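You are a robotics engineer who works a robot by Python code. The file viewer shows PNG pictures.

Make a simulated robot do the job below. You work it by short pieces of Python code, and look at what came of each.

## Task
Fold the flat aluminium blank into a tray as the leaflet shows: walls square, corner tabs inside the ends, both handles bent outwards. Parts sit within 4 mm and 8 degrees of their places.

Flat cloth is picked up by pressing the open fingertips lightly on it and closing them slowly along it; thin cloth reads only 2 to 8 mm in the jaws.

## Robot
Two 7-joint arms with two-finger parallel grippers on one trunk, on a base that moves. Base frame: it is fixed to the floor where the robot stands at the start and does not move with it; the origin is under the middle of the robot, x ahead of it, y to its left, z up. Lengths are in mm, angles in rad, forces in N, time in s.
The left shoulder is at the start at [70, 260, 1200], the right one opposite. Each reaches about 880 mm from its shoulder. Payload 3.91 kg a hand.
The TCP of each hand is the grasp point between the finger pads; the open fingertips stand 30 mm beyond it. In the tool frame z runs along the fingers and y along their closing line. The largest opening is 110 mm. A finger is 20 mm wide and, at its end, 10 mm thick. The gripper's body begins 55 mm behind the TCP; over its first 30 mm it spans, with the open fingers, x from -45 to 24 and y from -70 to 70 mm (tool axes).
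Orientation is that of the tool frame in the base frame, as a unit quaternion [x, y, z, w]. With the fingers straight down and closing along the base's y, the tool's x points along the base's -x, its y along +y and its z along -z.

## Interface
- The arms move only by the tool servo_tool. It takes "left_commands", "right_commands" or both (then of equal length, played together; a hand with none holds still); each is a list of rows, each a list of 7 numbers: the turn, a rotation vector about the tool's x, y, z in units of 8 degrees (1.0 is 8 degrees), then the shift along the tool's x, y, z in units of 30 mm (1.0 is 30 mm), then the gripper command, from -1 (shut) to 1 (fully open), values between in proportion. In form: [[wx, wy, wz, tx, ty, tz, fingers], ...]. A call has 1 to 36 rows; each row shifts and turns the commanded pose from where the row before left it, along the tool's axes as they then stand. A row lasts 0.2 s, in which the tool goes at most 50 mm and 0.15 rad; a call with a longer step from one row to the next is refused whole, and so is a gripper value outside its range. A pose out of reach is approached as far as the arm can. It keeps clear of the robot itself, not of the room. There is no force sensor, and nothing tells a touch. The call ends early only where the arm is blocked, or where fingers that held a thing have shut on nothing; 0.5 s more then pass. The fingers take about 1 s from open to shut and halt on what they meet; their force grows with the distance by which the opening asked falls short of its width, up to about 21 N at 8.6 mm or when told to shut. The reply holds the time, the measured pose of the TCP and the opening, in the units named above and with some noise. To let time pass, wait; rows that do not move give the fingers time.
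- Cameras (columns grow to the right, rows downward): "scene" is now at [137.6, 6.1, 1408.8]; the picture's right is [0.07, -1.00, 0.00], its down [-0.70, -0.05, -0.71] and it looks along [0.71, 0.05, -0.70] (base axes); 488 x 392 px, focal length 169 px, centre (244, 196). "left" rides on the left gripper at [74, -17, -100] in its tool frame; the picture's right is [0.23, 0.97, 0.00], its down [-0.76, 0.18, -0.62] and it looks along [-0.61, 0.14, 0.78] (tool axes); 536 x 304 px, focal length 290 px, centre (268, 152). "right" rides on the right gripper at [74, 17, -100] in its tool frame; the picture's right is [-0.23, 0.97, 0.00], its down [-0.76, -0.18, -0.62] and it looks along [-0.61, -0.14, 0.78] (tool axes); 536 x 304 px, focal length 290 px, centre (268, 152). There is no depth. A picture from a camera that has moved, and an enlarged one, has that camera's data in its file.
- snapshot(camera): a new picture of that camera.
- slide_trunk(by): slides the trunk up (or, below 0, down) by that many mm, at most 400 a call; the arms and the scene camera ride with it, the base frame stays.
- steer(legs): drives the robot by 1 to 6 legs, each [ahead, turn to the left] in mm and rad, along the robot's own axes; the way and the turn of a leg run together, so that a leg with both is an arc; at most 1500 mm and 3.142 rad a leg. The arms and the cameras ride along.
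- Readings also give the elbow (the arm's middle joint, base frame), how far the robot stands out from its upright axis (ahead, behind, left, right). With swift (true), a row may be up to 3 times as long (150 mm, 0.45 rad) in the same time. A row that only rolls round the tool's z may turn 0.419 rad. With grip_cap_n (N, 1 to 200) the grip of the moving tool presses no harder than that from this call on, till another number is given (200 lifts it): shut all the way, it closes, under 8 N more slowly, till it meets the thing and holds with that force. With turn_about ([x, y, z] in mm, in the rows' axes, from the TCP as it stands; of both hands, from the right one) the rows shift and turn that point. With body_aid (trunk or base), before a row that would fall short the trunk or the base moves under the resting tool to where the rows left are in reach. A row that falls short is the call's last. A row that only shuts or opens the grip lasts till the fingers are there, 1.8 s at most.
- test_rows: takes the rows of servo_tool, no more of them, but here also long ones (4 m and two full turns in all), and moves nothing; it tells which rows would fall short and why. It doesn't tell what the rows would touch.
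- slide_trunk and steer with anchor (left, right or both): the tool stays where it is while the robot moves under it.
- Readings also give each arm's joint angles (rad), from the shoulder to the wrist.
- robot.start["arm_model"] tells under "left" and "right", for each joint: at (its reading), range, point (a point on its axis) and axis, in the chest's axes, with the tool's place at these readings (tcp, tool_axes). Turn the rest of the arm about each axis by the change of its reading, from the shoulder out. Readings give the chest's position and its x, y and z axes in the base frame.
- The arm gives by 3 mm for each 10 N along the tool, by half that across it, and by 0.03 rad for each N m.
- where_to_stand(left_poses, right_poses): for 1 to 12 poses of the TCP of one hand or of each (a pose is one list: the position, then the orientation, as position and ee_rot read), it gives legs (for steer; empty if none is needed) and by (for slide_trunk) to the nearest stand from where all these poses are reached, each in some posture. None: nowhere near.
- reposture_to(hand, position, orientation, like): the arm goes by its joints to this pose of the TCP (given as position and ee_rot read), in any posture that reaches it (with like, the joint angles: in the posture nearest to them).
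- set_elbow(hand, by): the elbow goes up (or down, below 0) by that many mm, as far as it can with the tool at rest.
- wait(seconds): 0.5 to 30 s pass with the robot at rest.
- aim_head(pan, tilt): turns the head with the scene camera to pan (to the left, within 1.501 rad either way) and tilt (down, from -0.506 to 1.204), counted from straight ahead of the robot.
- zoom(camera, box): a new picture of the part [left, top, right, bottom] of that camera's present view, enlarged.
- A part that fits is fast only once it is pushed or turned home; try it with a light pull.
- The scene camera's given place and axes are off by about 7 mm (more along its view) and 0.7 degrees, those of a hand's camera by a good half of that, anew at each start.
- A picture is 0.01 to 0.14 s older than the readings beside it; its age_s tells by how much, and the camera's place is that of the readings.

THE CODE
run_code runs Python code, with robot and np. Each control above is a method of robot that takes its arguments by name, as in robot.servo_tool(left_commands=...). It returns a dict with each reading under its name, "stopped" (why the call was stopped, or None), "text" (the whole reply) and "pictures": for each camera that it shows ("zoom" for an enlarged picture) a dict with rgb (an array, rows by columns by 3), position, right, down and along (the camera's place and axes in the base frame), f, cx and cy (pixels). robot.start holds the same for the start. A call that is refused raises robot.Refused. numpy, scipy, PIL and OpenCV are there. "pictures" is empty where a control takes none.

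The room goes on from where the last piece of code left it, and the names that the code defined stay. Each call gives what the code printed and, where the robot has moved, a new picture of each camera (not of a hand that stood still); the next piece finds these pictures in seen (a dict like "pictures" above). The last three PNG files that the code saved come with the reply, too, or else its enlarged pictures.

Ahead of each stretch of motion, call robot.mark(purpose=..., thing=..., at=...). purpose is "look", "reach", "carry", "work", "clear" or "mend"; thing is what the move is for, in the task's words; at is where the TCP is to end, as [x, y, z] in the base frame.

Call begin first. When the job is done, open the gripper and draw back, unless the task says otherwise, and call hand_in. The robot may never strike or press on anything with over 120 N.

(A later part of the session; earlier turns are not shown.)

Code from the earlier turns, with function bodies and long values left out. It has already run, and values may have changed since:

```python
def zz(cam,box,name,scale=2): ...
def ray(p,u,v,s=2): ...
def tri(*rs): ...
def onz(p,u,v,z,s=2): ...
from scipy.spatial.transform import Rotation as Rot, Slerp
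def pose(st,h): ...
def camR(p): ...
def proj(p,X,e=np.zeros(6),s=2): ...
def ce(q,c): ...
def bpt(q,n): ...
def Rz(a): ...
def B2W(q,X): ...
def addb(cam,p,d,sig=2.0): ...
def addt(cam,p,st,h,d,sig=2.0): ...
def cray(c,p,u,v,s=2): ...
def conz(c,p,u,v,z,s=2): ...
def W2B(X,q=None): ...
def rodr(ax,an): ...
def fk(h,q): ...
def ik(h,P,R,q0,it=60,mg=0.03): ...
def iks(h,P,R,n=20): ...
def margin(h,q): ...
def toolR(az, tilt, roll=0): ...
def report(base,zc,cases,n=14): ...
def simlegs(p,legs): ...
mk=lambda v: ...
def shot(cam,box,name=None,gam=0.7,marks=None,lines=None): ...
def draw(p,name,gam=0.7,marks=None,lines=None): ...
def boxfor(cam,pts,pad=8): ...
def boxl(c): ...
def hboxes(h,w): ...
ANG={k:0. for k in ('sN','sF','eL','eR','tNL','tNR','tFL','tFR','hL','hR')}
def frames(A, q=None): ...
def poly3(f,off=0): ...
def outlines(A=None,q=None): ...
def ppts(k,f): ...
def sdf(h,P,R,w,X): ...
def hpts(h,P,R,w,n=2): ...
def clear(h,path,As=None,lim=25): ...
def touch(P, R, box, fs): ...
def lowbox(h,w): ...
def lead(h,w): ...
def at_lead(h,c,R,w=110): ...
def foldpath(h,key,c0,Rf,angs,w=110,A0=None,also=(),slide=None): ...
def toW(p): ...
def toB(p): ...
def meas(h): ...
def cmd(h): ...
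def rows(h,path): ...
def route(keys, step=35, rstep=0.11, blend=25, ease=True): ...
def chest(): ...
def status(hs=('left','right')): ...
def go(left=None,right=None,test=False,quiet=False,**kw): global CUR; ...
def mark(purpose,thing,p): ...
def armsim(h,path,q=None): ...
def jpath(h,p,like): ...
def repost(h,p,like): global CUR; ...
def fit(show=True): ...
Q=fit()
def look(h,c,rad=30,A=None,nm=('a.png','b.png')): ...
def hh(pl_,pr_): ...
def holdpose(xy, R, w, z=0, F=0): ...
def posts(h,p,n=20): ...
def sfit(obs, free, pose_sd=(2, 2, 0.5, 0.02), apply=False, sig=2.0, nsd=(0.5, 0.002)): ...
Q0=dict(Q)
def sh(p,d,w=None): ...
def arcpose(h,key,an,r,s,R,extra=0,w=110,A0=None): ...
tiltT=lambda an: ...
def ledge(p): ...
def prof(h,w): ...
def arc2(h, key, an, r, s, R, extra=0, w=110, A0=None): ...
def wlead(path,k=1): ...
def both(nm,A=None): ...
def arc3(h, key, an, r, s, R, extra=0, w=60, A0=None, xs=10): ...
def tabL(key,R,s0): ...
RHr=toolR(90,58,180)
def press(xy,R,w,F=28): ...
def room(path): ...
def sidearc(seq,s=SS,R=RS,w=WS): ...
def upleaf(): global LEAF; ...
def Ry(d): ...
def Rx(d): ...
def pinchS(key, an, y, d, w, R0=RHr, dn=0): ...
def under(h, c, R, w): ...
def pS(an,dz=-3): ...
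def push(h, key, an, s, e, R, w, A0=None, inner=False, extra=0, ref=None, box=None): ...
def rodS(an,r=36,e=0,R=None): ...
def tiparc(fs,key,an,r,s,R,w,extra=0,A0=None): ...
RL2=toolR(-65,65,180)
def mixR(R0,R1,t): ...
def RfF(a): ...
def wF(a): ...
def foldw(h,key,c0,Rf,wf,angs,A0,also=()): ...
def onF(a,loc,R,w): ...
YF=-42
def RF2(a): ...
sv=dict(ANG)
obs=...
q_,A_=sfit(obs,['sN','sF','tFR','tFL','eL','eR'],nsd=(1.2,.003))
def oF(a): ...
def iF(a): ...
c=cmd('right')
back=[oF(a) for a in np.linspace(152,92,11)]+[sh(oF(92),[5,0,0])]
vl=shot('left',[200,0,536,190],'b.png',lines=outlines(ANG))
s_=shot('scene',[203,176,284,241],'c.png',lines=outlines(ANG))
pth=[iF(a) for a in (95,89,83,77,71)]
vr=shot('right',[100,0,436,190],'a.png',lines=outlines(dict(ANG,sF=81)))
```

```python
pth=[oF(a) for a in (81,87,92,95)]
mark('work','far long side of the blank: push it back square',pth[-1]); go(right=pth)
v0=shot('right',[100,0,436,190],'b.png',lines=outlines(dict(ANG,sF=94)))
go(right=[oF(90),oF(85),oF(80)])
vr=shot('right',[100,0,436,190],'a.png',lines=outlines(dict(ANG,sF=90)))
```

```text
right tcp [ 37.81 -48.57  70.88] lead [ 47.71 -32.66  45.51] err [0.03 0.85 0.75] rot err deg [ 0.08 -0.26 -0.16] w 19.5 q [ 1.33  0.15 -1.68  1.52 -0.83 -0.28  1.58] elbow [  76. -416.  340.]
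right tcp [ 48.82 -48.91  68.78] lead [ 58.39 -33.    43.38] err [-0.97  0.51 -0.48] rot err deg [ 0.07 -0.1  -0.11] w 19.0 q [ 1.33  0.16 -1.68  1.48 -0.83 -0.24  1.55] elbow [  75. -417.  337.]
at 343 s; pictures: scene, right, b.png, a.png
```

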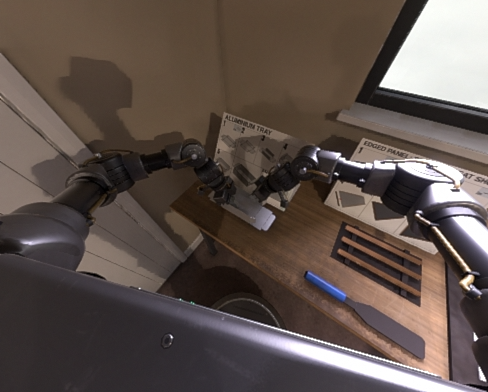

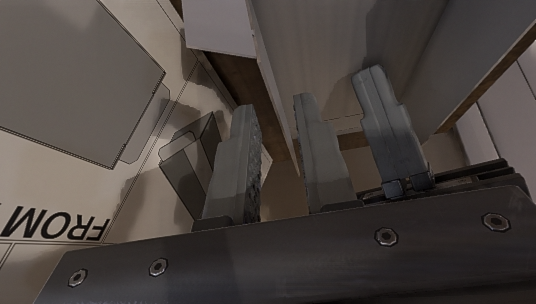

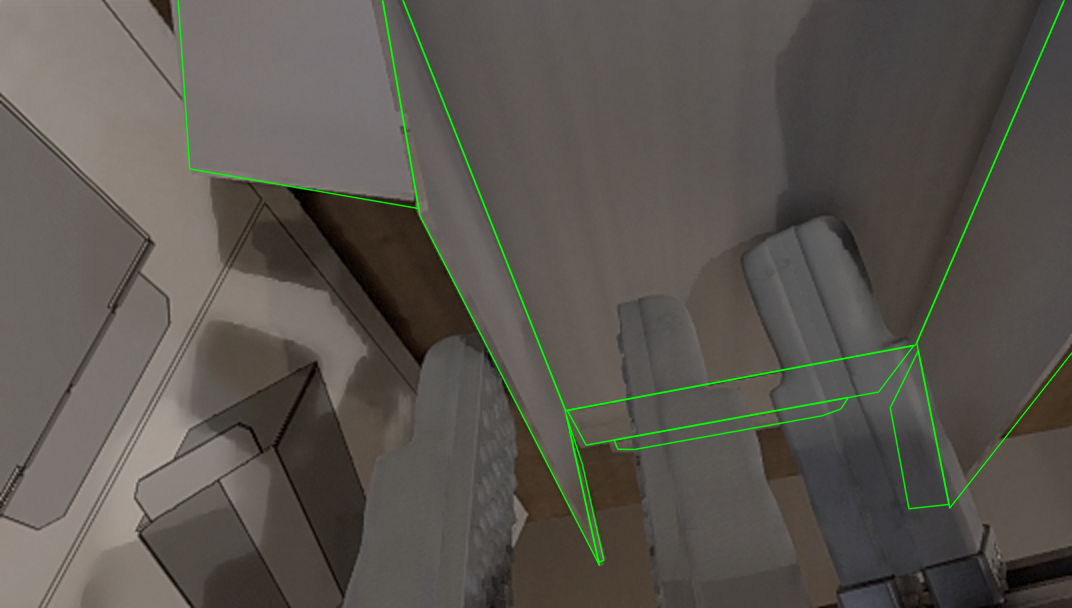

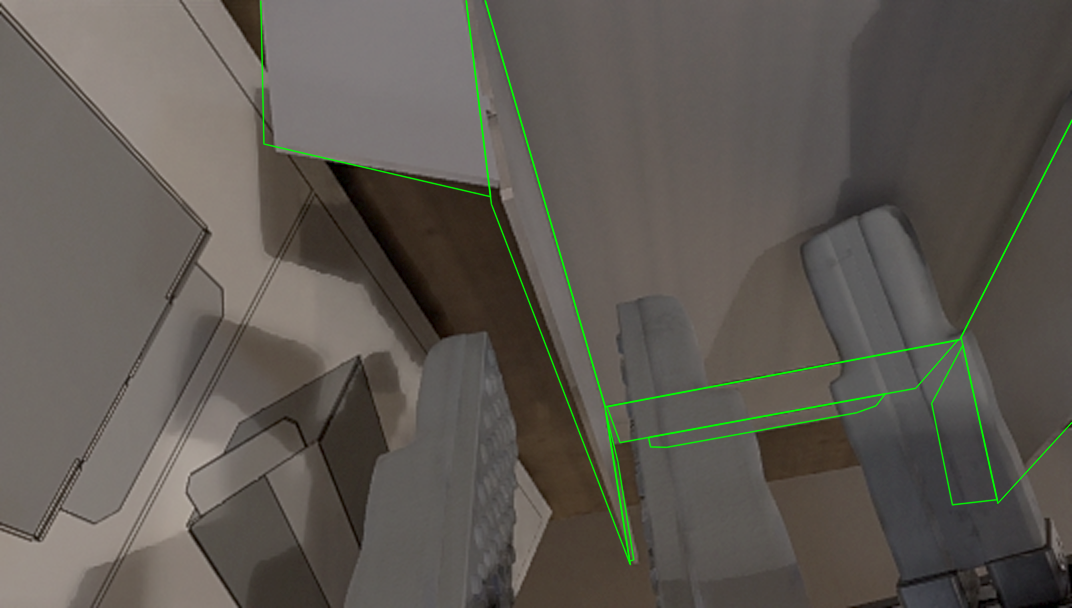

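```python
ANG['sF']=91.5; ANG['tFR']=-69
def pinT(t,w,z=24,e=19.5):
    ph=np.radians(-90-t); return (np.array([Q['a']-.5+e*np.cos(ph),-Q['bt']+e*np.sin(ph),z+30]),toolR(90-t,90,180),w)
c=cmd('right'); g0=pinT(-69,22)
pR=route([c,(c[0]+[0,-4,17],mixR(c[1],g0[1],.1),22),sh(g0,[0,0,34]),g0],step=30,rstep=.125,blend=10)
print(len(pR),clear('right',pR),hh([meas('left')],pR))
ts=np.linspace(-69,70,19)[1:]; rl=[pinT(t,0) for t in ts]
print(clear('right',[(p[0],p[1],1.5) for p in rl],[dict(ANG,tFR=t) for t in ts]),hh([meas('left')],rl))
pp=[c]+pR; print(max(np.degrees(np.linalg.norm(Rot.from_matrix(a[1].T@b[1]).as_rotvec())) for a,b in zip(pp[:-1],pp[1:])))
go(right=pR+rl,test=True)
```

```text
17 sF 5.7(tp@7), tFR 7.3(tp@8) (np.float64(55.0), 'L:fp', 'R:tp', 0)
tFR 0.1(tp@8), sF 8.8(tp@17), fl 24.5(tp@13), eR 24.5(tp@13) (np.float64(49.1), 'L:mot', 'R:rail', 17)
6.252349704691977
35 rows: every row is in reach
at 343 s; pictures: scene
```

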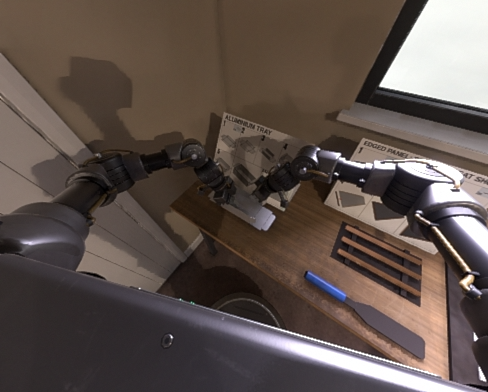

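```python
pR=route([c,(c[0]+[0,-4,17],mixR(c[1],g0[1],.1),22),sh(g0,[0,0,34]),g0],step=36,rstep=.155,blend=10)
mark('mend','far-right corner tab',g0); go(right=pR)
vr=shot('right',[100,0,436,190],'a.png',lines=outlines(ANG)); s_=shot('scene',[203,176,284,241],'c.png',lines=outlines(ANG))
```

```text
right tcp [ 66.32 -89.77  53.78] lead [ 70.3  -79.6   23.81] err [-2.15  0.17 -0.22] rot err deg [ 0.1  -0.13 -0.19] w 21.7 q [ 1.58 -0.18 -2.11  1.12 -1.08  0.24  0.53] elbow [  32. -303.  420.]
at 346 s; pictures: scene, right, a.png, c.png
```

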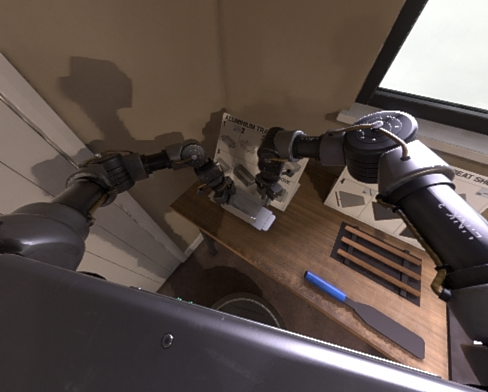

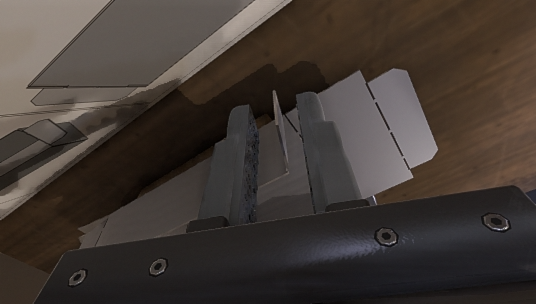

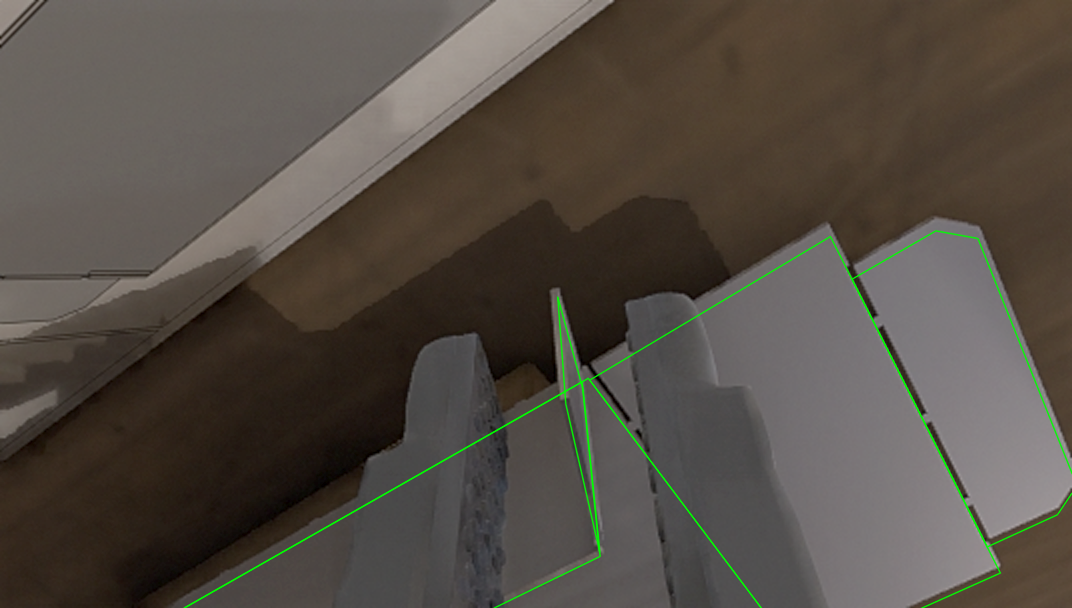

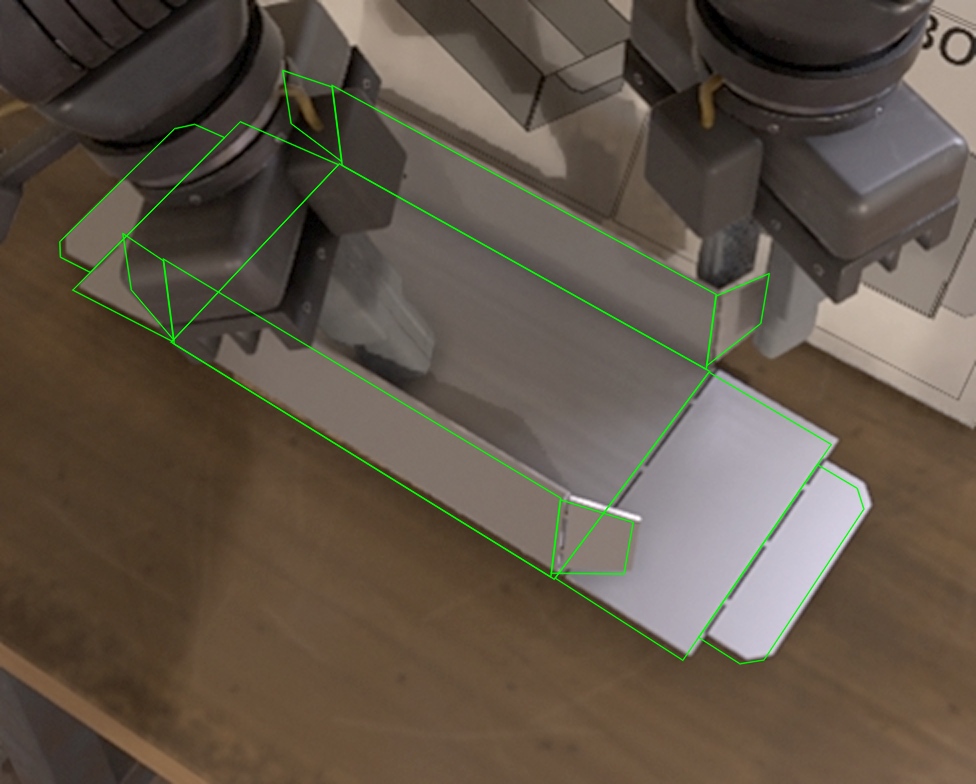

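```python
obs=[(vr,'eR',2,(828,224)),(vr,'eR',3,(1000,566)),(vr,'fl',1,(588,364)),(vr,'tFR',3,(556,289)),(vr,'tFR',2,(563,397)),(vr,'sF',3,(600,551)),
(s_,'eR',2,(838,440)),(s_,'eR',3,(690,656)),(s_,'eL',3,(75,288)),(s_,'sN',3,(567,496)),(s_,'tNR',2,(641,518)),(s_,'sF',3,(718,294))]
q_,A_=sfit(obs,['sN','sF','tFR','tNR','eL','eR'],nsd=(1.2,.003))
c=cmd('right'); hp=np.array([52.0,-83.3,0])
def rollT(t,w): T=Rz(np.radians(-(t+69))); return (hp+T@(c[0]-hp),T@c[1],w)
rl=[rollT(-69,0)]+[rollT(t,0) for t in np.linspace(-69,70,19)[1:]]+[rollT(62,10),rollT(54,20),rollT(46,26),rollT(38,26),rollT(30,26)]
mark('mend','far-right corner tab: bend it back inward',rl[-1]); go(right=rl)
Q.update(q_);Q['cz']=Q0['cz']-.3;upleaf();ANG.update(A_); ANG['tFR']=20
vr=shot('right',[100,0,436,190],'a.png',lines=outlines(ANG)); s_=shot('scene',[203,176,284,241],'c.png',lines=outlines(ANG))
```

```text
shift [ 1.15 -0.69 -0.06] yaw deg 0.26 {'sN': '94.3±1.0', 'sF': '93.1±0.4', 'tFR': '-69.3±0.8', 'tNR': '27.3±2.1', 'eL': '-7.5±1.7', 'eR': '-2.1±0.8'} res [ 0.4  0.2  0.6 -0.5 -1.3  1.7 -1.  -0.7  0.8  0.4  0.4 -1.  -0.7  0.1  0.   0.3  0.4 -0.1  0.1 -0.2 -0.5 -0.   0.6  0. ]
right tcp [ 42.3  -97.98  54.28] lead [  53.57 -104.28   24.35] err [-0.56  0.55  0.28] rot err deg [ 0.16 -0.45 -0.03] w 25.5 q [ 1.51 -0.13 -1.92  1.22 -1.23  0.05  2.26] elbow [  39. -320.  396.]
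at 353 s; pictures: scene, right, a.png, c.png
```

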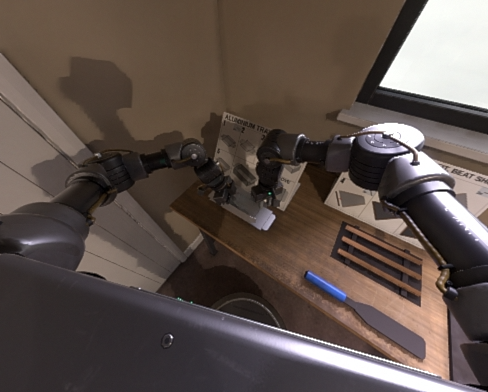

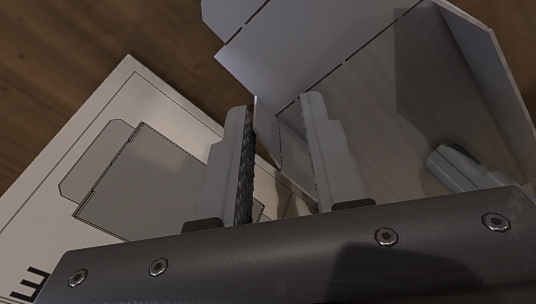

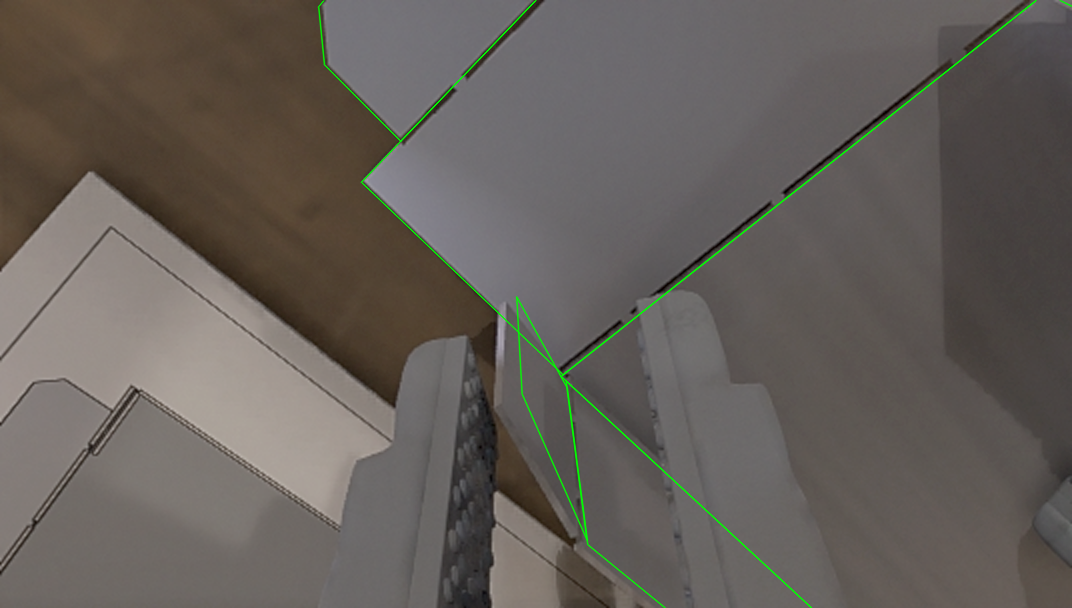

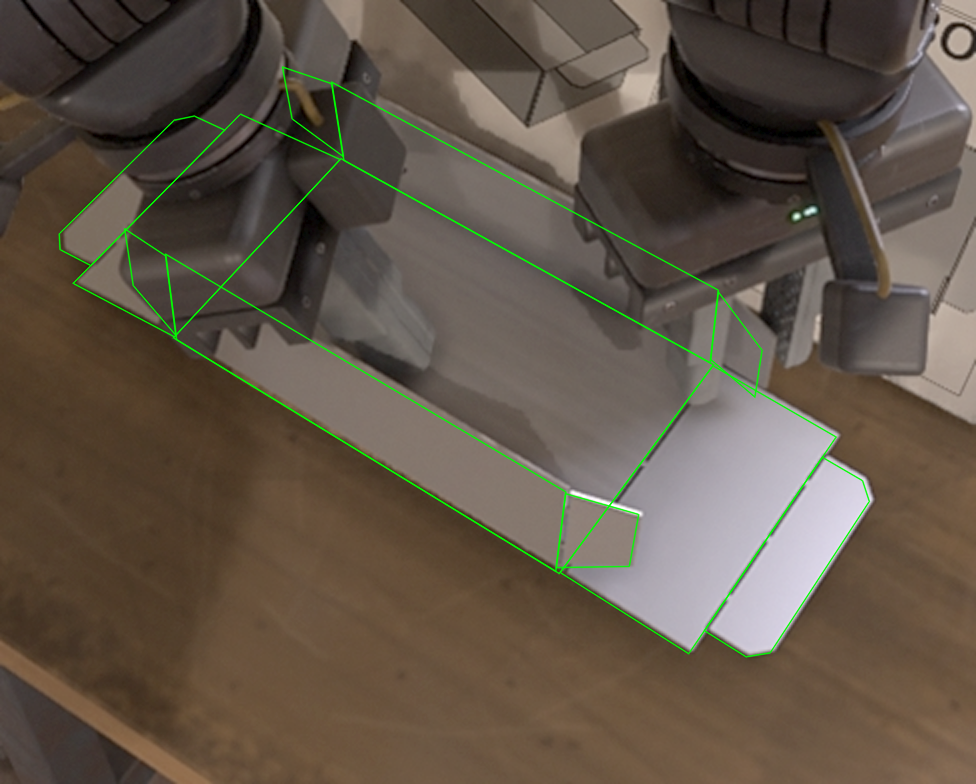

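```python
ANG.update(tFR=10,sF=91.5)
def fc(Y,w,z=15.6,R=RHr,X=0): return (np.array([X,Y,z])-R@np.array([-10,0,30.]),R,w)
c=cmd('right'); k2=fc(-113,108,z=18)
pR=route([c,(np.array([24,-126,52.]),mixR(c[1],RHr,.5),70),k2,fc(-103,108)],step=22,rstep=.12,blend=5)
for p in pR: print(p[0].round(0),round(p[2]),clear('right',[p],lim=15))
WP=[(98,-102),(90,-101),(82,-99.5),(74,-97),(67,-94),(61,-90),(56,-86),(53,-82),(53,-78),(53,-74),(54,-70),(57,-66),(61,-63)]
wp=[fc(y,w) for w,y in WP]
print(hh([meas('left')],wp)); go(right=pR+wp,test=True)
```

```text
[  39. -101.   54.] 31 tFR 6.8(tm@0)
[  36. -106.   53.] 38 tFR 9.7(tm@0)
[  33. -111.   53.] 47 tFR 12.7(tm@0)
[  29. -118.   53.] 57 
[  25. -125.   52.] 68 
[  19. -128.   49.] 78 tNR 10.3(tp@0)
[  13. -131.   46.] 87 tNR 0.1(tp@0)
[   8. -134.   43.] 96 tNR 2.8(tp@0), eR 13.6(tm@0), tFR 13.8(tm@0)
[   3. -136.   40.] 103 eR 11.4(tp@0), tFR 11.6(tm@0), tNR 11.6(tp@0)
[   0. -134.   38.] 108 tFR 8.7(tm@0), eR 9.5(tp@0)
[  -0. -127.   36.] 108 tFR 7.3(tm@0), eR 7.8(tp@0), tNR 13.2(tp@0)
(np.float64(59.8), 'L:tm', 'R:tp', 12)
24 rows: every row is in reach
at 353 s; pictures: scene
```

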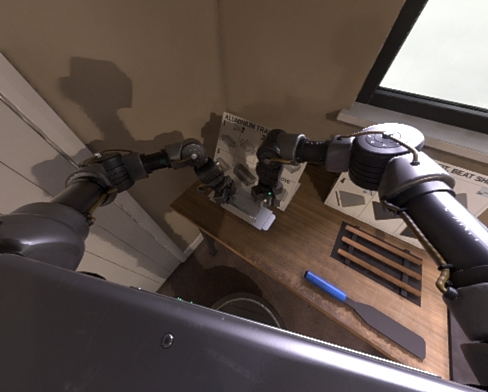

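```python
pR=route([c,(np.array([26,-133,50.]),toolR(84,76,180),72),fc(-119,108,z=18),fc(-103,108)],step=24,rstep=.13,blend=5)
ok=min(float(clear('right',[p],lim=99).split()[1].split('(')[0]) for p in pR+wlead(pR)); print(len(pR),ok)
pp=[c]+pR; print(max(np.degrees(np.linalg.norm(Rot.from_matrix(a[1].T@b[1]).as_rotvec())) for a,b in zip(pp[:-1],pp[1:])))
if ok>5:
    mark('reach','both right corner tabs',pR[-1]); go(right=wlead(pR))
    vr=shot('right',[60,0,476,236],'a.png',lines=outlines(ANG)); s_=shot('scene',[203,176,284,241],'c.png',lines=outlines(ANG))
```

```text
11 7.3
5.9129880168220925
right tcp [  -1.47 -126.3    36.08] lead [  52.53 -110.29   10.81] err [-1.47  1.08  0.34] rot err deg [ 0.18 -0.13  0.04] w 107.9 q [ 1.37  0.3  -1.93  1.81 -0.62 -0.4   1.67] elbow [  89. -475.  345.]
at 355 s; pictures: scene, right, a.png, c.png
```

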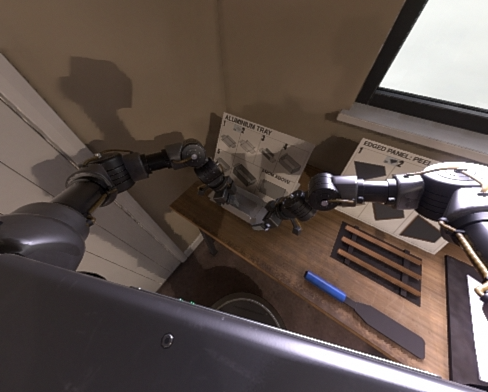

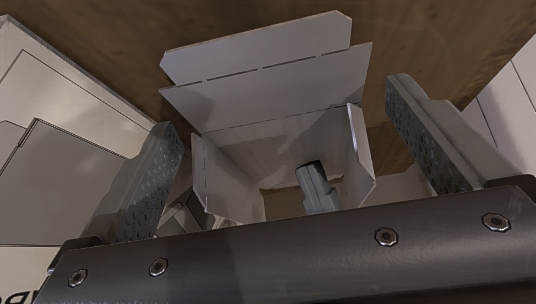

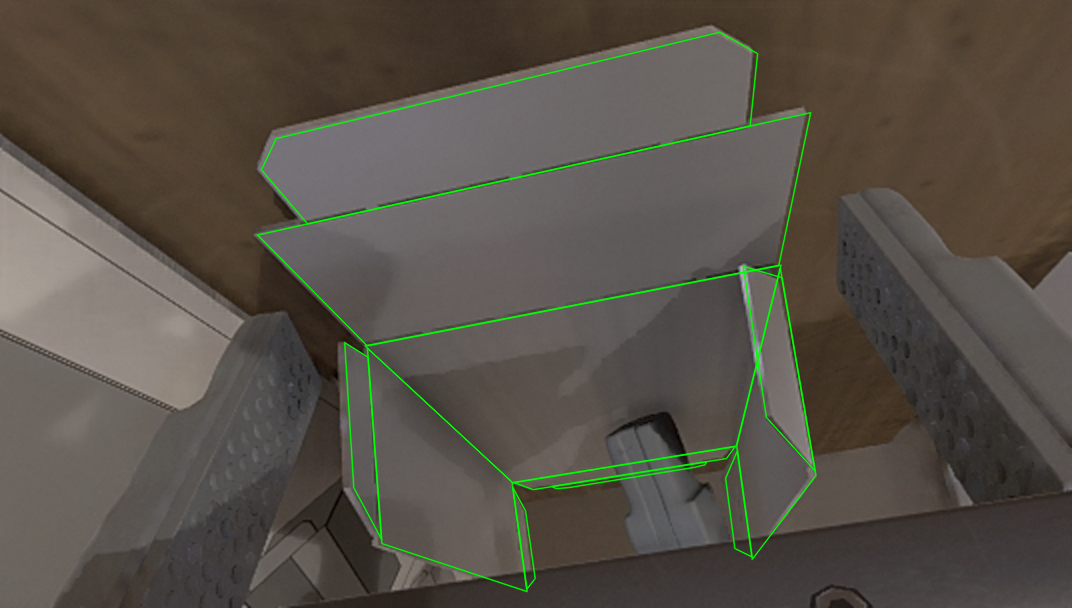

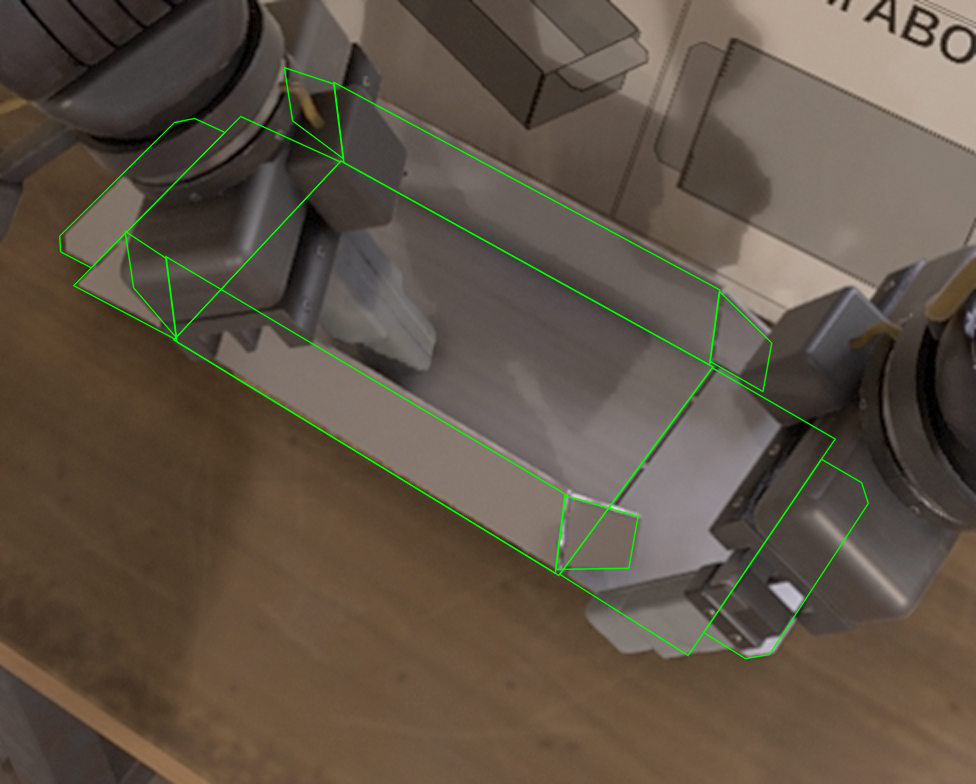

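```python
wp=[fc(y-1,w,X=2) for w,y in WP]
mark('work','both right corner tabs: fold inward',wp[-1]); go(right=wlead(wp))
A=dict(ANG,tFR=140,tNR=140,sN=78,sF=78)
vr=shot('right',[60,0,476,236],'a.png',lines=outlines(A)); s_=shot('scene',[203,176,284,241],'c.png',lines=outlines(A))
```

```text
right tcp [  1.82 -90.62  35.58] lead [ 32.21 -74.76  10.1 ] err [-0.18 -2.24 -0.16] rot err deg [-0.44 -0.15  0.3 ] w 60.8 q [ 1.37  0.21 -1.91  1.7  -0.66 -0.35  1.68] elbow [  80. -435.  341.]
at 358 s; pictures: scene, right, a.png, c.png
```

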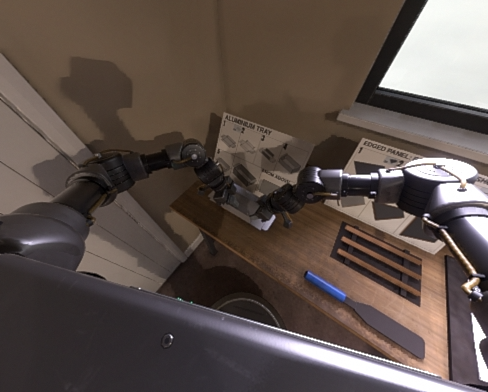

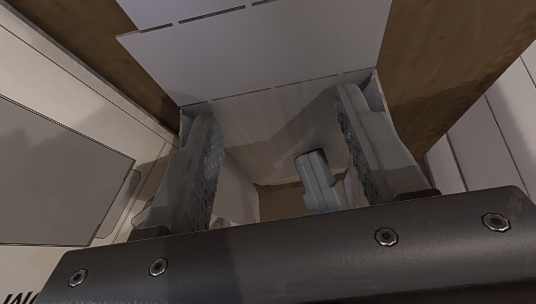

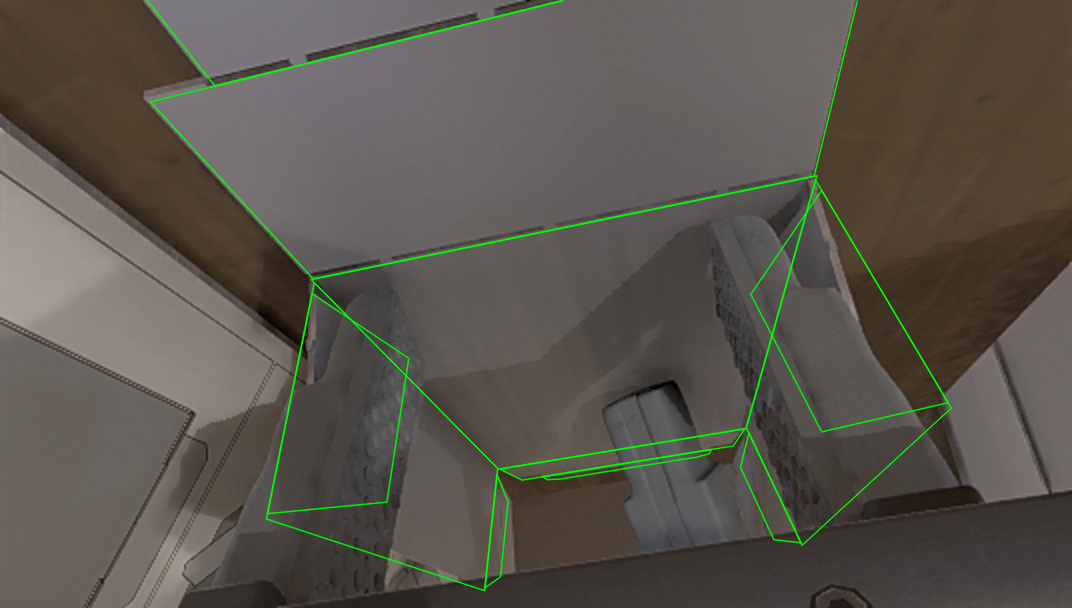

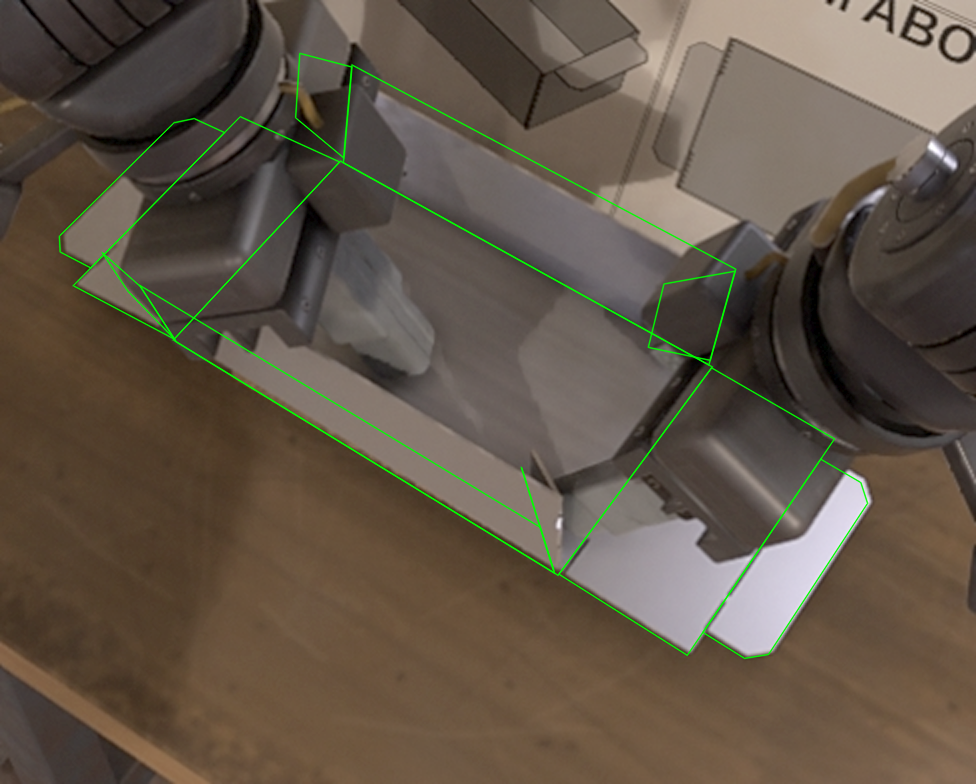

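```python
ANG.update(tFR=85,tNR=90,sN=91,sF=89)
RLw=toolR(-90,60,180)
l0=holdpose((-17,17),RL2,0,z=-2)
pL=[l0]+route([l0,sh(l0,[5,5,13]),fc(85,0,z=26,R=mixR(RL2,RLw,.8)),fc(116,30,z=22,R=RLw),fc(121,80,z=19,R=RLw),fc(116,108,z=17,R=RLw),fc(104,108,z=14,R=RLw)],step=24,blend=4)
for p in wlead(pL): print(p[0].round(0),round(p[2]),clear('left',[p],lim=15))
room(pL)
for az,tl in ((-90,60),(-90,45),(-90,38),(-70,38),(-55,38),(-40,38)):
    p=fc(165,0,z=-14,R=toolR(az,tl,180)); print(az,tl,clear('left',[p])); room(pL+route([pL[-1],p]))
```

```text
[-19.  20.  29.] 0 fl -1.1(tm@0), sN 8.3(fm@0)
[-15.  23.  38.] 0 fl 6.7(tp@0), sN 12.9(fm@0)
[-12.  33.  43.] 0 fl 12.0(tp@0)
[-10.  50.  44.] 0 fl 13.0(tp@0)
[-8. 68. 45.] 0 fl 14.2(tp@0)
[-5. 87. 46.] 1 
[ -2. 107.  47.] 16 
[ -1. 125.  45.] 49 tNL 10.3(fm@0)
[ -0. 141.  42.] 108 tFL 11.0(tp@0), tNL 13.7(tm@0)
[ -0. 136.  37.] 108 tFL 6.3(tp@0), tNL 10.3(tm@0), eL 13.1(tp@0)
[ -0. 128.  35.] 108 tFL 2.9(tp@0), tNL 7.7(tm@0), eL 10.0(tp@0)
max Y elbow,wrist [250.48 248.13] knob centre dist 191 last q [ 1.26  0.55 -1.49  1.03 -1.31  0.34  0.09] [-230.  234.  329.]
-90 60 table 3.0(@0), hL 9.3(tp@0)
max Y elbow,wrist [250.48 277.21] knob centre dist 191 last q [ 1.29  0.42 -1.75  0.56 -1.31  0.62 -0.22] [-196.  199.  328.]
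-90 45 table -1.1(@0), hL 9.3(tp@0)
max Y elbow,wrist [250.48 281.89] knob centre dist 191 last q [ 1.26  0.31 -2.34  0.34 -0.8   1.42  0.08] [-186.  171.  298.]
-90 38 table -2.8(@0), hL 9.3(tm@0)
max Y elbow,wrist [250.48 298.03] knob centre dist 191 last q [ 1.16  0.31 -2.36  0.19 -0.36  1.63  0.45] [-200.  166.  264.]
-70 38 table -2.8(@0), hL 6.4(tm@0)
max Y elbow,wrist [250.48 333.43] knob centre dist 191 last q [ 1.14  0.54 -1.58  0.53 -1.16  0.92 -0.04] [-243.  227.  289.]
-55 38 table -2.8(@0), hL 4.7(tm@0)
max Y elbow,wrist [272.37 332.09] knob centre dist 121 last q [ 0.87  0.78 -1.11  1.07 -0.96  0.48  0.37] [-346.  272.  257.]
-40 38 table -2.8(@0), hL 3.1(tm@0), eL 23.5(tm@0)
max Y elbow,wrist [281.62 304.88] knob centre dist 92 last q [ 0.68  0.89 -0.98  1.38 -0.71  0.23  0.68] [-406.  280.  241.]
at 358 s; pictures: none, as the robot has not moved
```

```python
pL=[l0]+route([l0,sh(l0,[5,5,13]),fc(85,0,z=26,R=mixR(RL2,RLw,.8)),fc(118,24,z=22,R=RLw,X=2),fc(124,80,z=19,R=RLw,X=4),fc(117,110,z=16,R=RLw,X=4),fc(112,110,z=15,R=RLw,X=4)],step=22,blend=3)
HR=(1,-4); pr=press(HR,RHr,0,F=45); c=cmd('right')
pR=[sh(c,[0,-2,0],45),sh(c,[0,-4,0],25),sh(c,[0,-4,1],0),sh(c,[0,-2,2],0)]
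pR=pR+route([pR[-1],sh(pr[0],[0,-8,5]),pr[0]],step=25,blend=6)+pr[1:]
pL2=[cmd('left')]*3+wlead(pL)
print(len(pR),len(pL2),clear('left',pL2[4:]),'|',clear('left',pL[1:]),'|',clear('right',pR[3:-3]),hh(pL2,pR))
```

```text
14 15 fl 5.7(tp@0), tNL 7.5(tm@10), tFL 9.4(tp@10), eL 11.3(tm@10), sN 12.4(fm@0), hL 17.1(tm@10) | fl 5.7(tp@0), tNL 7.5(tm@10), tFL 9.4(tp@10), eL 11.3(tm@10), sN 12.4(fm@0), hL 15.4(tm@9) | fl 0.4(tp@7), eR 7.6(tp@0), tFR 9.4(fm@0), tNR 11.8(fp@1), sN 15.7(rail@7), sF 15.7(rail@7) (np.float64(45.1), 'L:tm', 'R:tp', 7)
at 358 s; pictures: none, as the robot has not moved
```

```python
CUR=robot.wait(seconds=6)
mark('reach','both left corner tabs',pL[-1]); go(left=pL2,right=pR)
vl=shot('left',[60,0,476,236],'a.png',lines=outlines(ANG)); s_=shot('scene',[203,176,284,241],'c.png',lines=outlines(ANG))
```

```text
left tcp [  3.2  136.72  36.78] lead [ 58.21 121.56  10.93] err [-0.8   1.06  0.8 ] rot err deg [ 0.05 -0.15 -0.18] w 110.0 q [ 1.29  0.54 -1.58  1.01 -1.27  0.41  0.09] elbow [-226.  236.  339.]
right tcp [  2.21 -10.59  30.08] lead [2.43 5.6  4.83] err [ 1.21 -2.   11.47] rot err deg [ 0.66 -0.37 -0.2 ] w 0.0 q [ 1.35  0.   -1.9   1.41 -0.64 -0.26  1.66] elbow [  52. -365.  340.]
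at 369 s; pictures: scene, right, left, a.png, c.png
```

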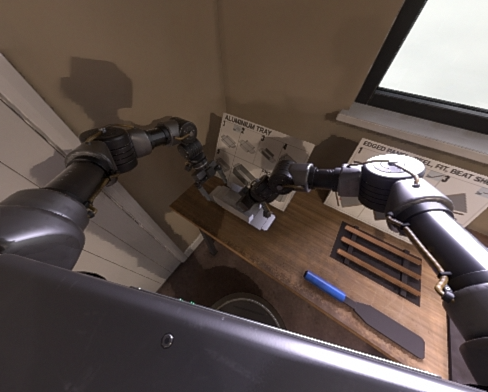

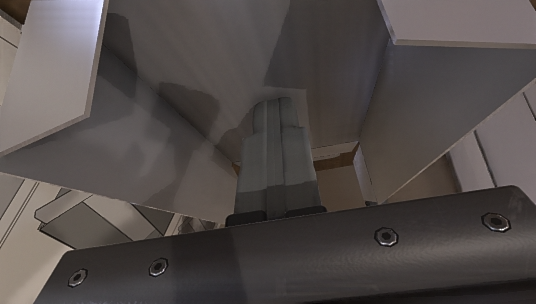

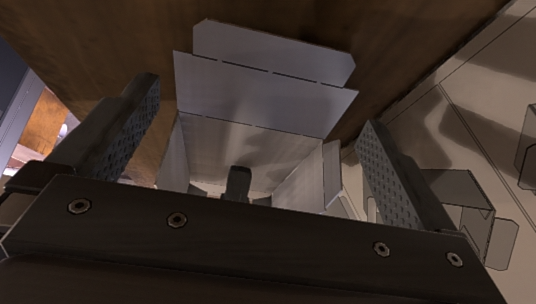

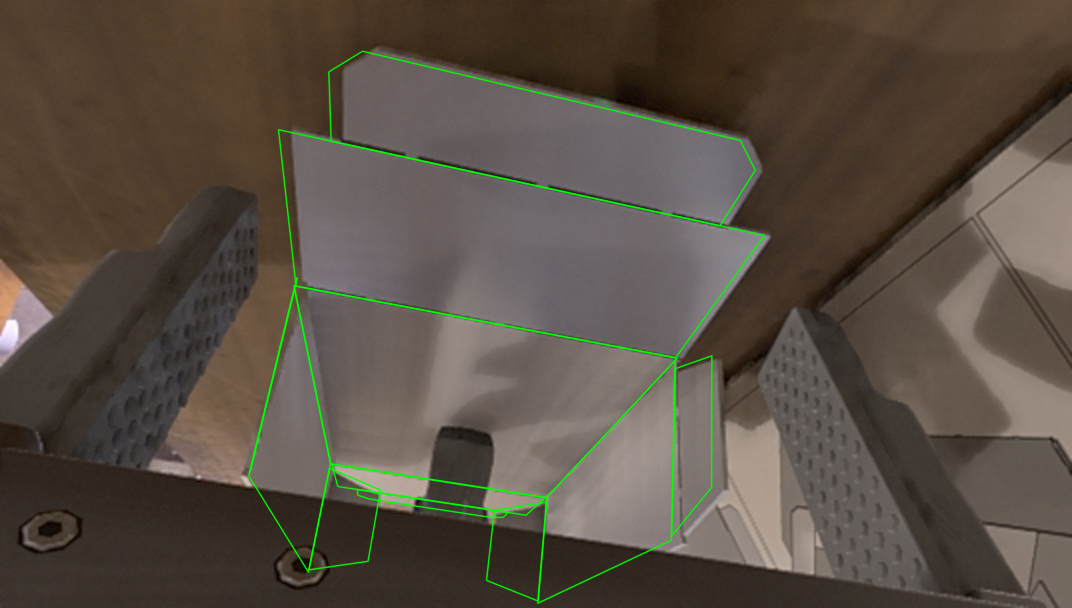

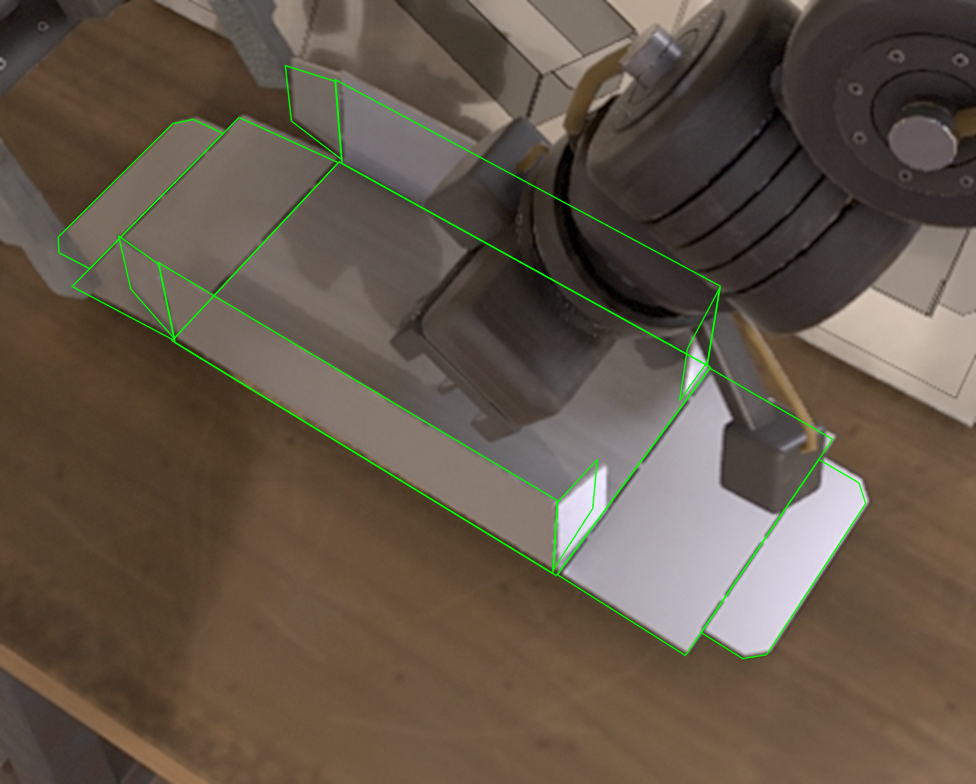

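```python
fr=dict(seen['right']); fr['cam']='right'
obs=[(fr,'tFR',2,(177,234)),(fr,'tNR',2,(789,85)),(fr,'sF',(2,3),(200,390)),(fr,'sN',(2,3),(900,300)),(fr,'tFR',(1,2),(2,309)),(fr,'tNR',(1,2),(1060,92)),
(vl,'eL',2,(770,235)),(vl,'eL',3,(292,130)),(vl,'tFL',3,(718,360)),(vl,'tFL',2,(725,492)),(vl,'sF',2,(683,546)),(vl,'sN',2,(246,482)),(vl,'fl',2,(680,360)),(vl,'fl',3,(301,287)),
(s_,'eR',2,(835,437)),(s_,'eR',3,(687,654)),(s_,'sN',3,(557,503)),(s_,'tNR',2,(605,464)),(s_,'sF',2,(342,71)),(s_,'tFL',2,(293,58)),(s_,'fl',3,(175,340))]
q_,A_=sfit(obs,['sN','sF','tFR','tNR','tFL','eL','eR'],nsd=(1.2,.003))
```

```text
shift [ 1.   -1.43  0.14] yaw deg -0.17 {'sN': '88.4±0.5', 'sF': '86.3±0.5', 'tFR': '88.3±1.1', 'tNR': '84.8±0.9', 'tFL': '-0.2±1.0', 'eL': '-9.7±0.6', 'eR': '-2.4±1.8'} res [ 0.1 -0.2  0.2 -0.3  0.5  0.8 -0.2  0.4 -0.7 -0.  -0.8 -0.2  0.2  0.4  0.1  0.3  0.7 -0.8  0.2 -2.   0.6  1.1 -0.3  1.4  0.4  0.4  0.6 -0.1  0.   0.1 -1.
 -0.5  0.3  0.9 -0.3  0.6  0.1 -1.3]
at 369 s; pictures: none, as the robot has not moved
```

```python
Q.update(q_);Q['cz']=Q0['cz']-.3;upleaf();ANG.update(A_)
wp=[fc(108,110,z=14.5,R=RLw,X=3),fc(104,110,z=14.5,R=RLw,X=3),fc(103,110,z=14.5,R=RLw,X=2)]+[fc(-y+1,w,z=14.5,R=RLw,X=.8) for w,y in WP]
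print(clear('left',wp[:3]))
mark('work','both left corner tabs: fold inward',wp[-1]); go(left=wlead(wp))
A=dict(ANG,tFL=148,tNL=148,sN=87,sF=86)
vl=shot('left',[60,0,476,236],'a.png',lines=outlines(A)); s_=shot('scene',[203,176,284,241],'c.png',lines=outlines(A))
```

```text
tFL 4.7(tp@2), tNL 5.0(tm@1), eL 11.3(tm@1), sN 20.1(tm@2), hL 20.2(tm@0), sF 20.7(tp@2), fl 24.0(tm@2)
left tcp [-1.19 92.73 35.68] lead [29.12 78.29  9.51] err [-1.99  5.07  0.2 ] rot err deg [0.71 0.02 0.45] w 60.4 q [ 1.27  0.55 -1.55  1.19 -1.22  0.31  0.27] elbow [-230.  237.  332.]
at 373 s; pictures: scene, left, a.png, c.png
```

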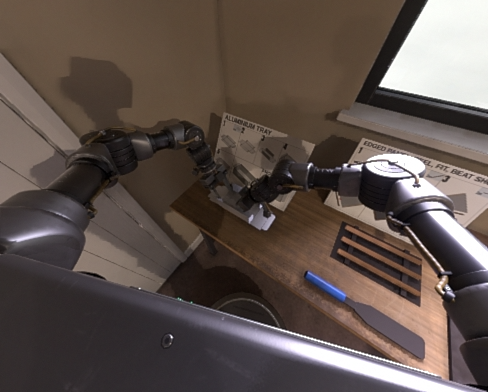

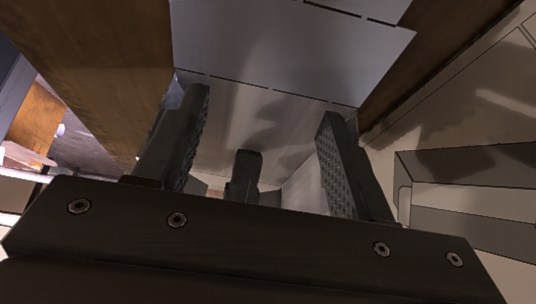

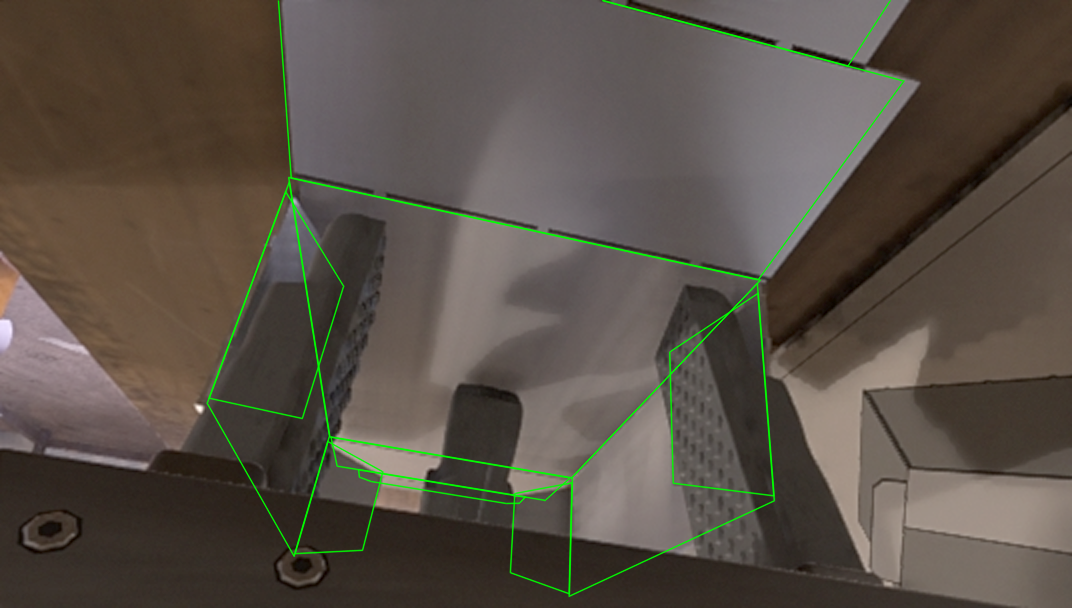

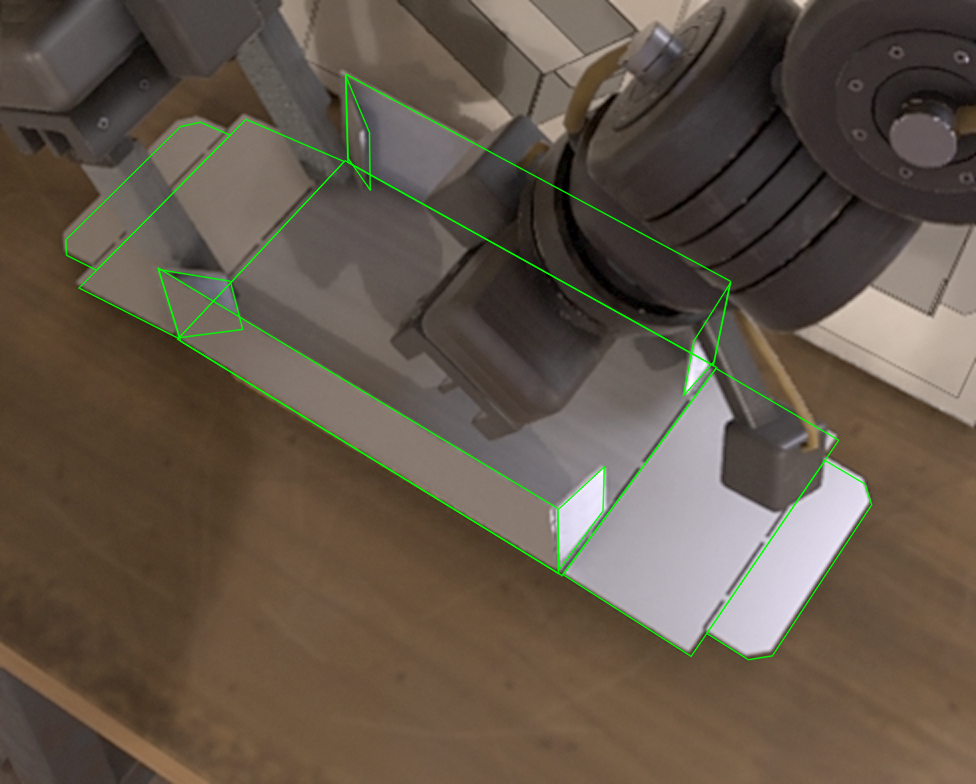

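```python
ANG.update(tFL=86,tNL=86,sN=86,sF=86)
c=sh(cmd('left'),[0,-2.5,0])
pL=[sh(c,[0,3,0],45),sh(c,[0,5,0],25),sh(c,[0,5,1],6),sh(c,[0,3,3],6)]
sp=fc(40,6,z=43,R=RLw,X=1)
pL+=route([pL[-1],sp],step=22)+[sh(sp,[0,0,0],w) for w in (60,85,101)]
print(clear('left',pL[3:-2]),hh(pL,[meas('right')]))
def RE(h,tl): return toolR(-90,tl,90) if h=='left' else toolR(90,tl,-90)
def endP(h,a,tl,w,d=7,X=0):
    # handle pinched: it points outward along the fingers; fingertips d from its fold
    sy=1 if h=='left' else -1; R=RE(h,tl); a=np.radians(a)
    H=np.array([X,sy*(Q['b']+Q['he']*np.cos(a)),-.5+Q['he']*np.sin(a)])
    return (H-R@(np.array([0,0,d])+lead(h,w)-lead(h,1)+[0,0,30]) if w>1 else H-R@[0,0,d+30],R,w)
def rampP(h,a,tl,w,o,X=0,gap=0):
    sy=1 if h=='left' else -1; R=RE(h,tl); a=np.radians(a); L_=Q['he']+Q['hl']
    T=np.array([X,sy*(Q['b']+L_*np.cos(a)),-.5+L_*np.sin(a)])
    return (T-R@(lead(h,w)-[0,sy*(.5+gap),o]),R,w)
hk=rampP('left',-9.7,50,22,6.5,gap=3)
gus=[endP('left',a,np.interp(a,[50,151],[50,25]),0) for a in np.linspace(50,151,12)]
tr=route([pL[-1],fc(120,22,z=70,R=mixR(RLw,hk[1],.6)),hk])
S_=armsim('left',pL+tr+gus)
for q,pp in S_[len(pL)+len(tr)-1::3]: print(q,pp[3:].round().tolist())
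room(pL+tr+gus); print(clear('left',[hk]),hh(gus,[meas('right')]))
go(left=pL+tr+gus,test=True)
```

```text
fl 8.1(tp@0), eL 8.4(tp@0), tFL 9.4(fp@0), sF 10.7(fp@5), tNL 11.0(fm@0), sN 12.1(fm@5) (np.float64(38.0), 'L:tp', 'R:tm', 7)
[ 1.29  0.32 -1.99  0.41 -1.28  1.02  1.31] [[-178.0, 172.0, 317.0], [17.0, 265.0, 228.0], [-0.0, 288.0, 156.0], [-0.0, 252.0, 113.0]]
[ 1.28  0.5  -1.47  0.78 -1.47  0.63  1.43] [[-216.0, 224.0, 337.0], [7.0, 274.0, 285.0], [-0.0, 262.0, 209.0], [-0.0, 224.0, 169.0]]
[ 1.26  0.47 -1.5   0.74 -1.47  0.76  1.39] [[-211.0, 215.0, 328.0], [10.0, 268.0, 268.0], [-0.0, 256.0, 192.0], [-0.0, 214.0, 158.0]]
[ 1.25  0.4  -1.62  0.64 -1.44  0.97  1.32] [[-197.0, 195.0, 316.0], [16.0, 254.0, 238.0], [-0.0, 249.0, 162.0], [-0.0, 202.0, 133.0]]
[ 1.23  0.34 -1.88  0.57 -1.23  1.29  1.39] [[-187.0, 175.0, 301.0], [13.0, 234.0, 196.0], [-0.0, 246.0, 120.0], [-0.0, 196.0, 97.0]]
max Y elbow,wrist [241.32 278.  ] knob centre dist 245 last q [ 1.23  0.34 -1.88  0.57 -1.23  1.29  1.39] [-187.  175.  301.]
table 0.6(@0), hL 3.5(tp@0), eL 4.5(tm@0) (np.float64(34.7), 'L:tp', 'R:tm', 11)
43 rows: every row is in reach
at 373 s; pictures: scene
```

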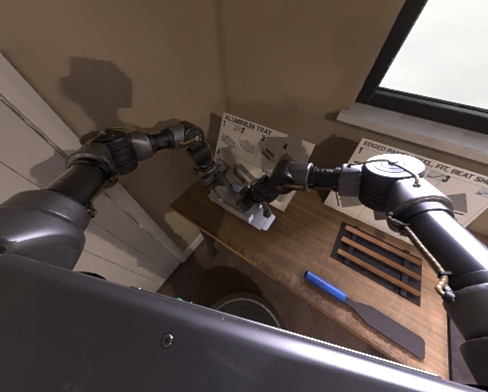

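```python
go(left=[c],quiet=True); CUR=robot.wait(seconds=6)
mark('work','both long sides: spread them a little so that the ends can pass',pL[-1]); go(left=pL+[pL[-1]])
A=dict(ANG,sN=73,sF=73)
vl=shot('left',[0,0,536,304],'a.png',lines=outlines(A)); vr=shot('right',[0,0,536,304],'b.png',lines=outlines(A)); s_=shot('scene',[203,176,284,241],'c.png',lines=outlines(A))
```

```text
left tcp [ 0.56 64.04 63.58] lead [50.99 49.35 37.87] err [-0.44  0.38 -0.4 ] rot err deg [-0.02 -0.3   0.36] w 100.4 q [ 1.29  0.56 -1.49  1.32 -1.25  0.28  0.37] elbow [-229.  240.  338.]
at 383 s; pictures: scene, left, a.png, b.png, c.png
```

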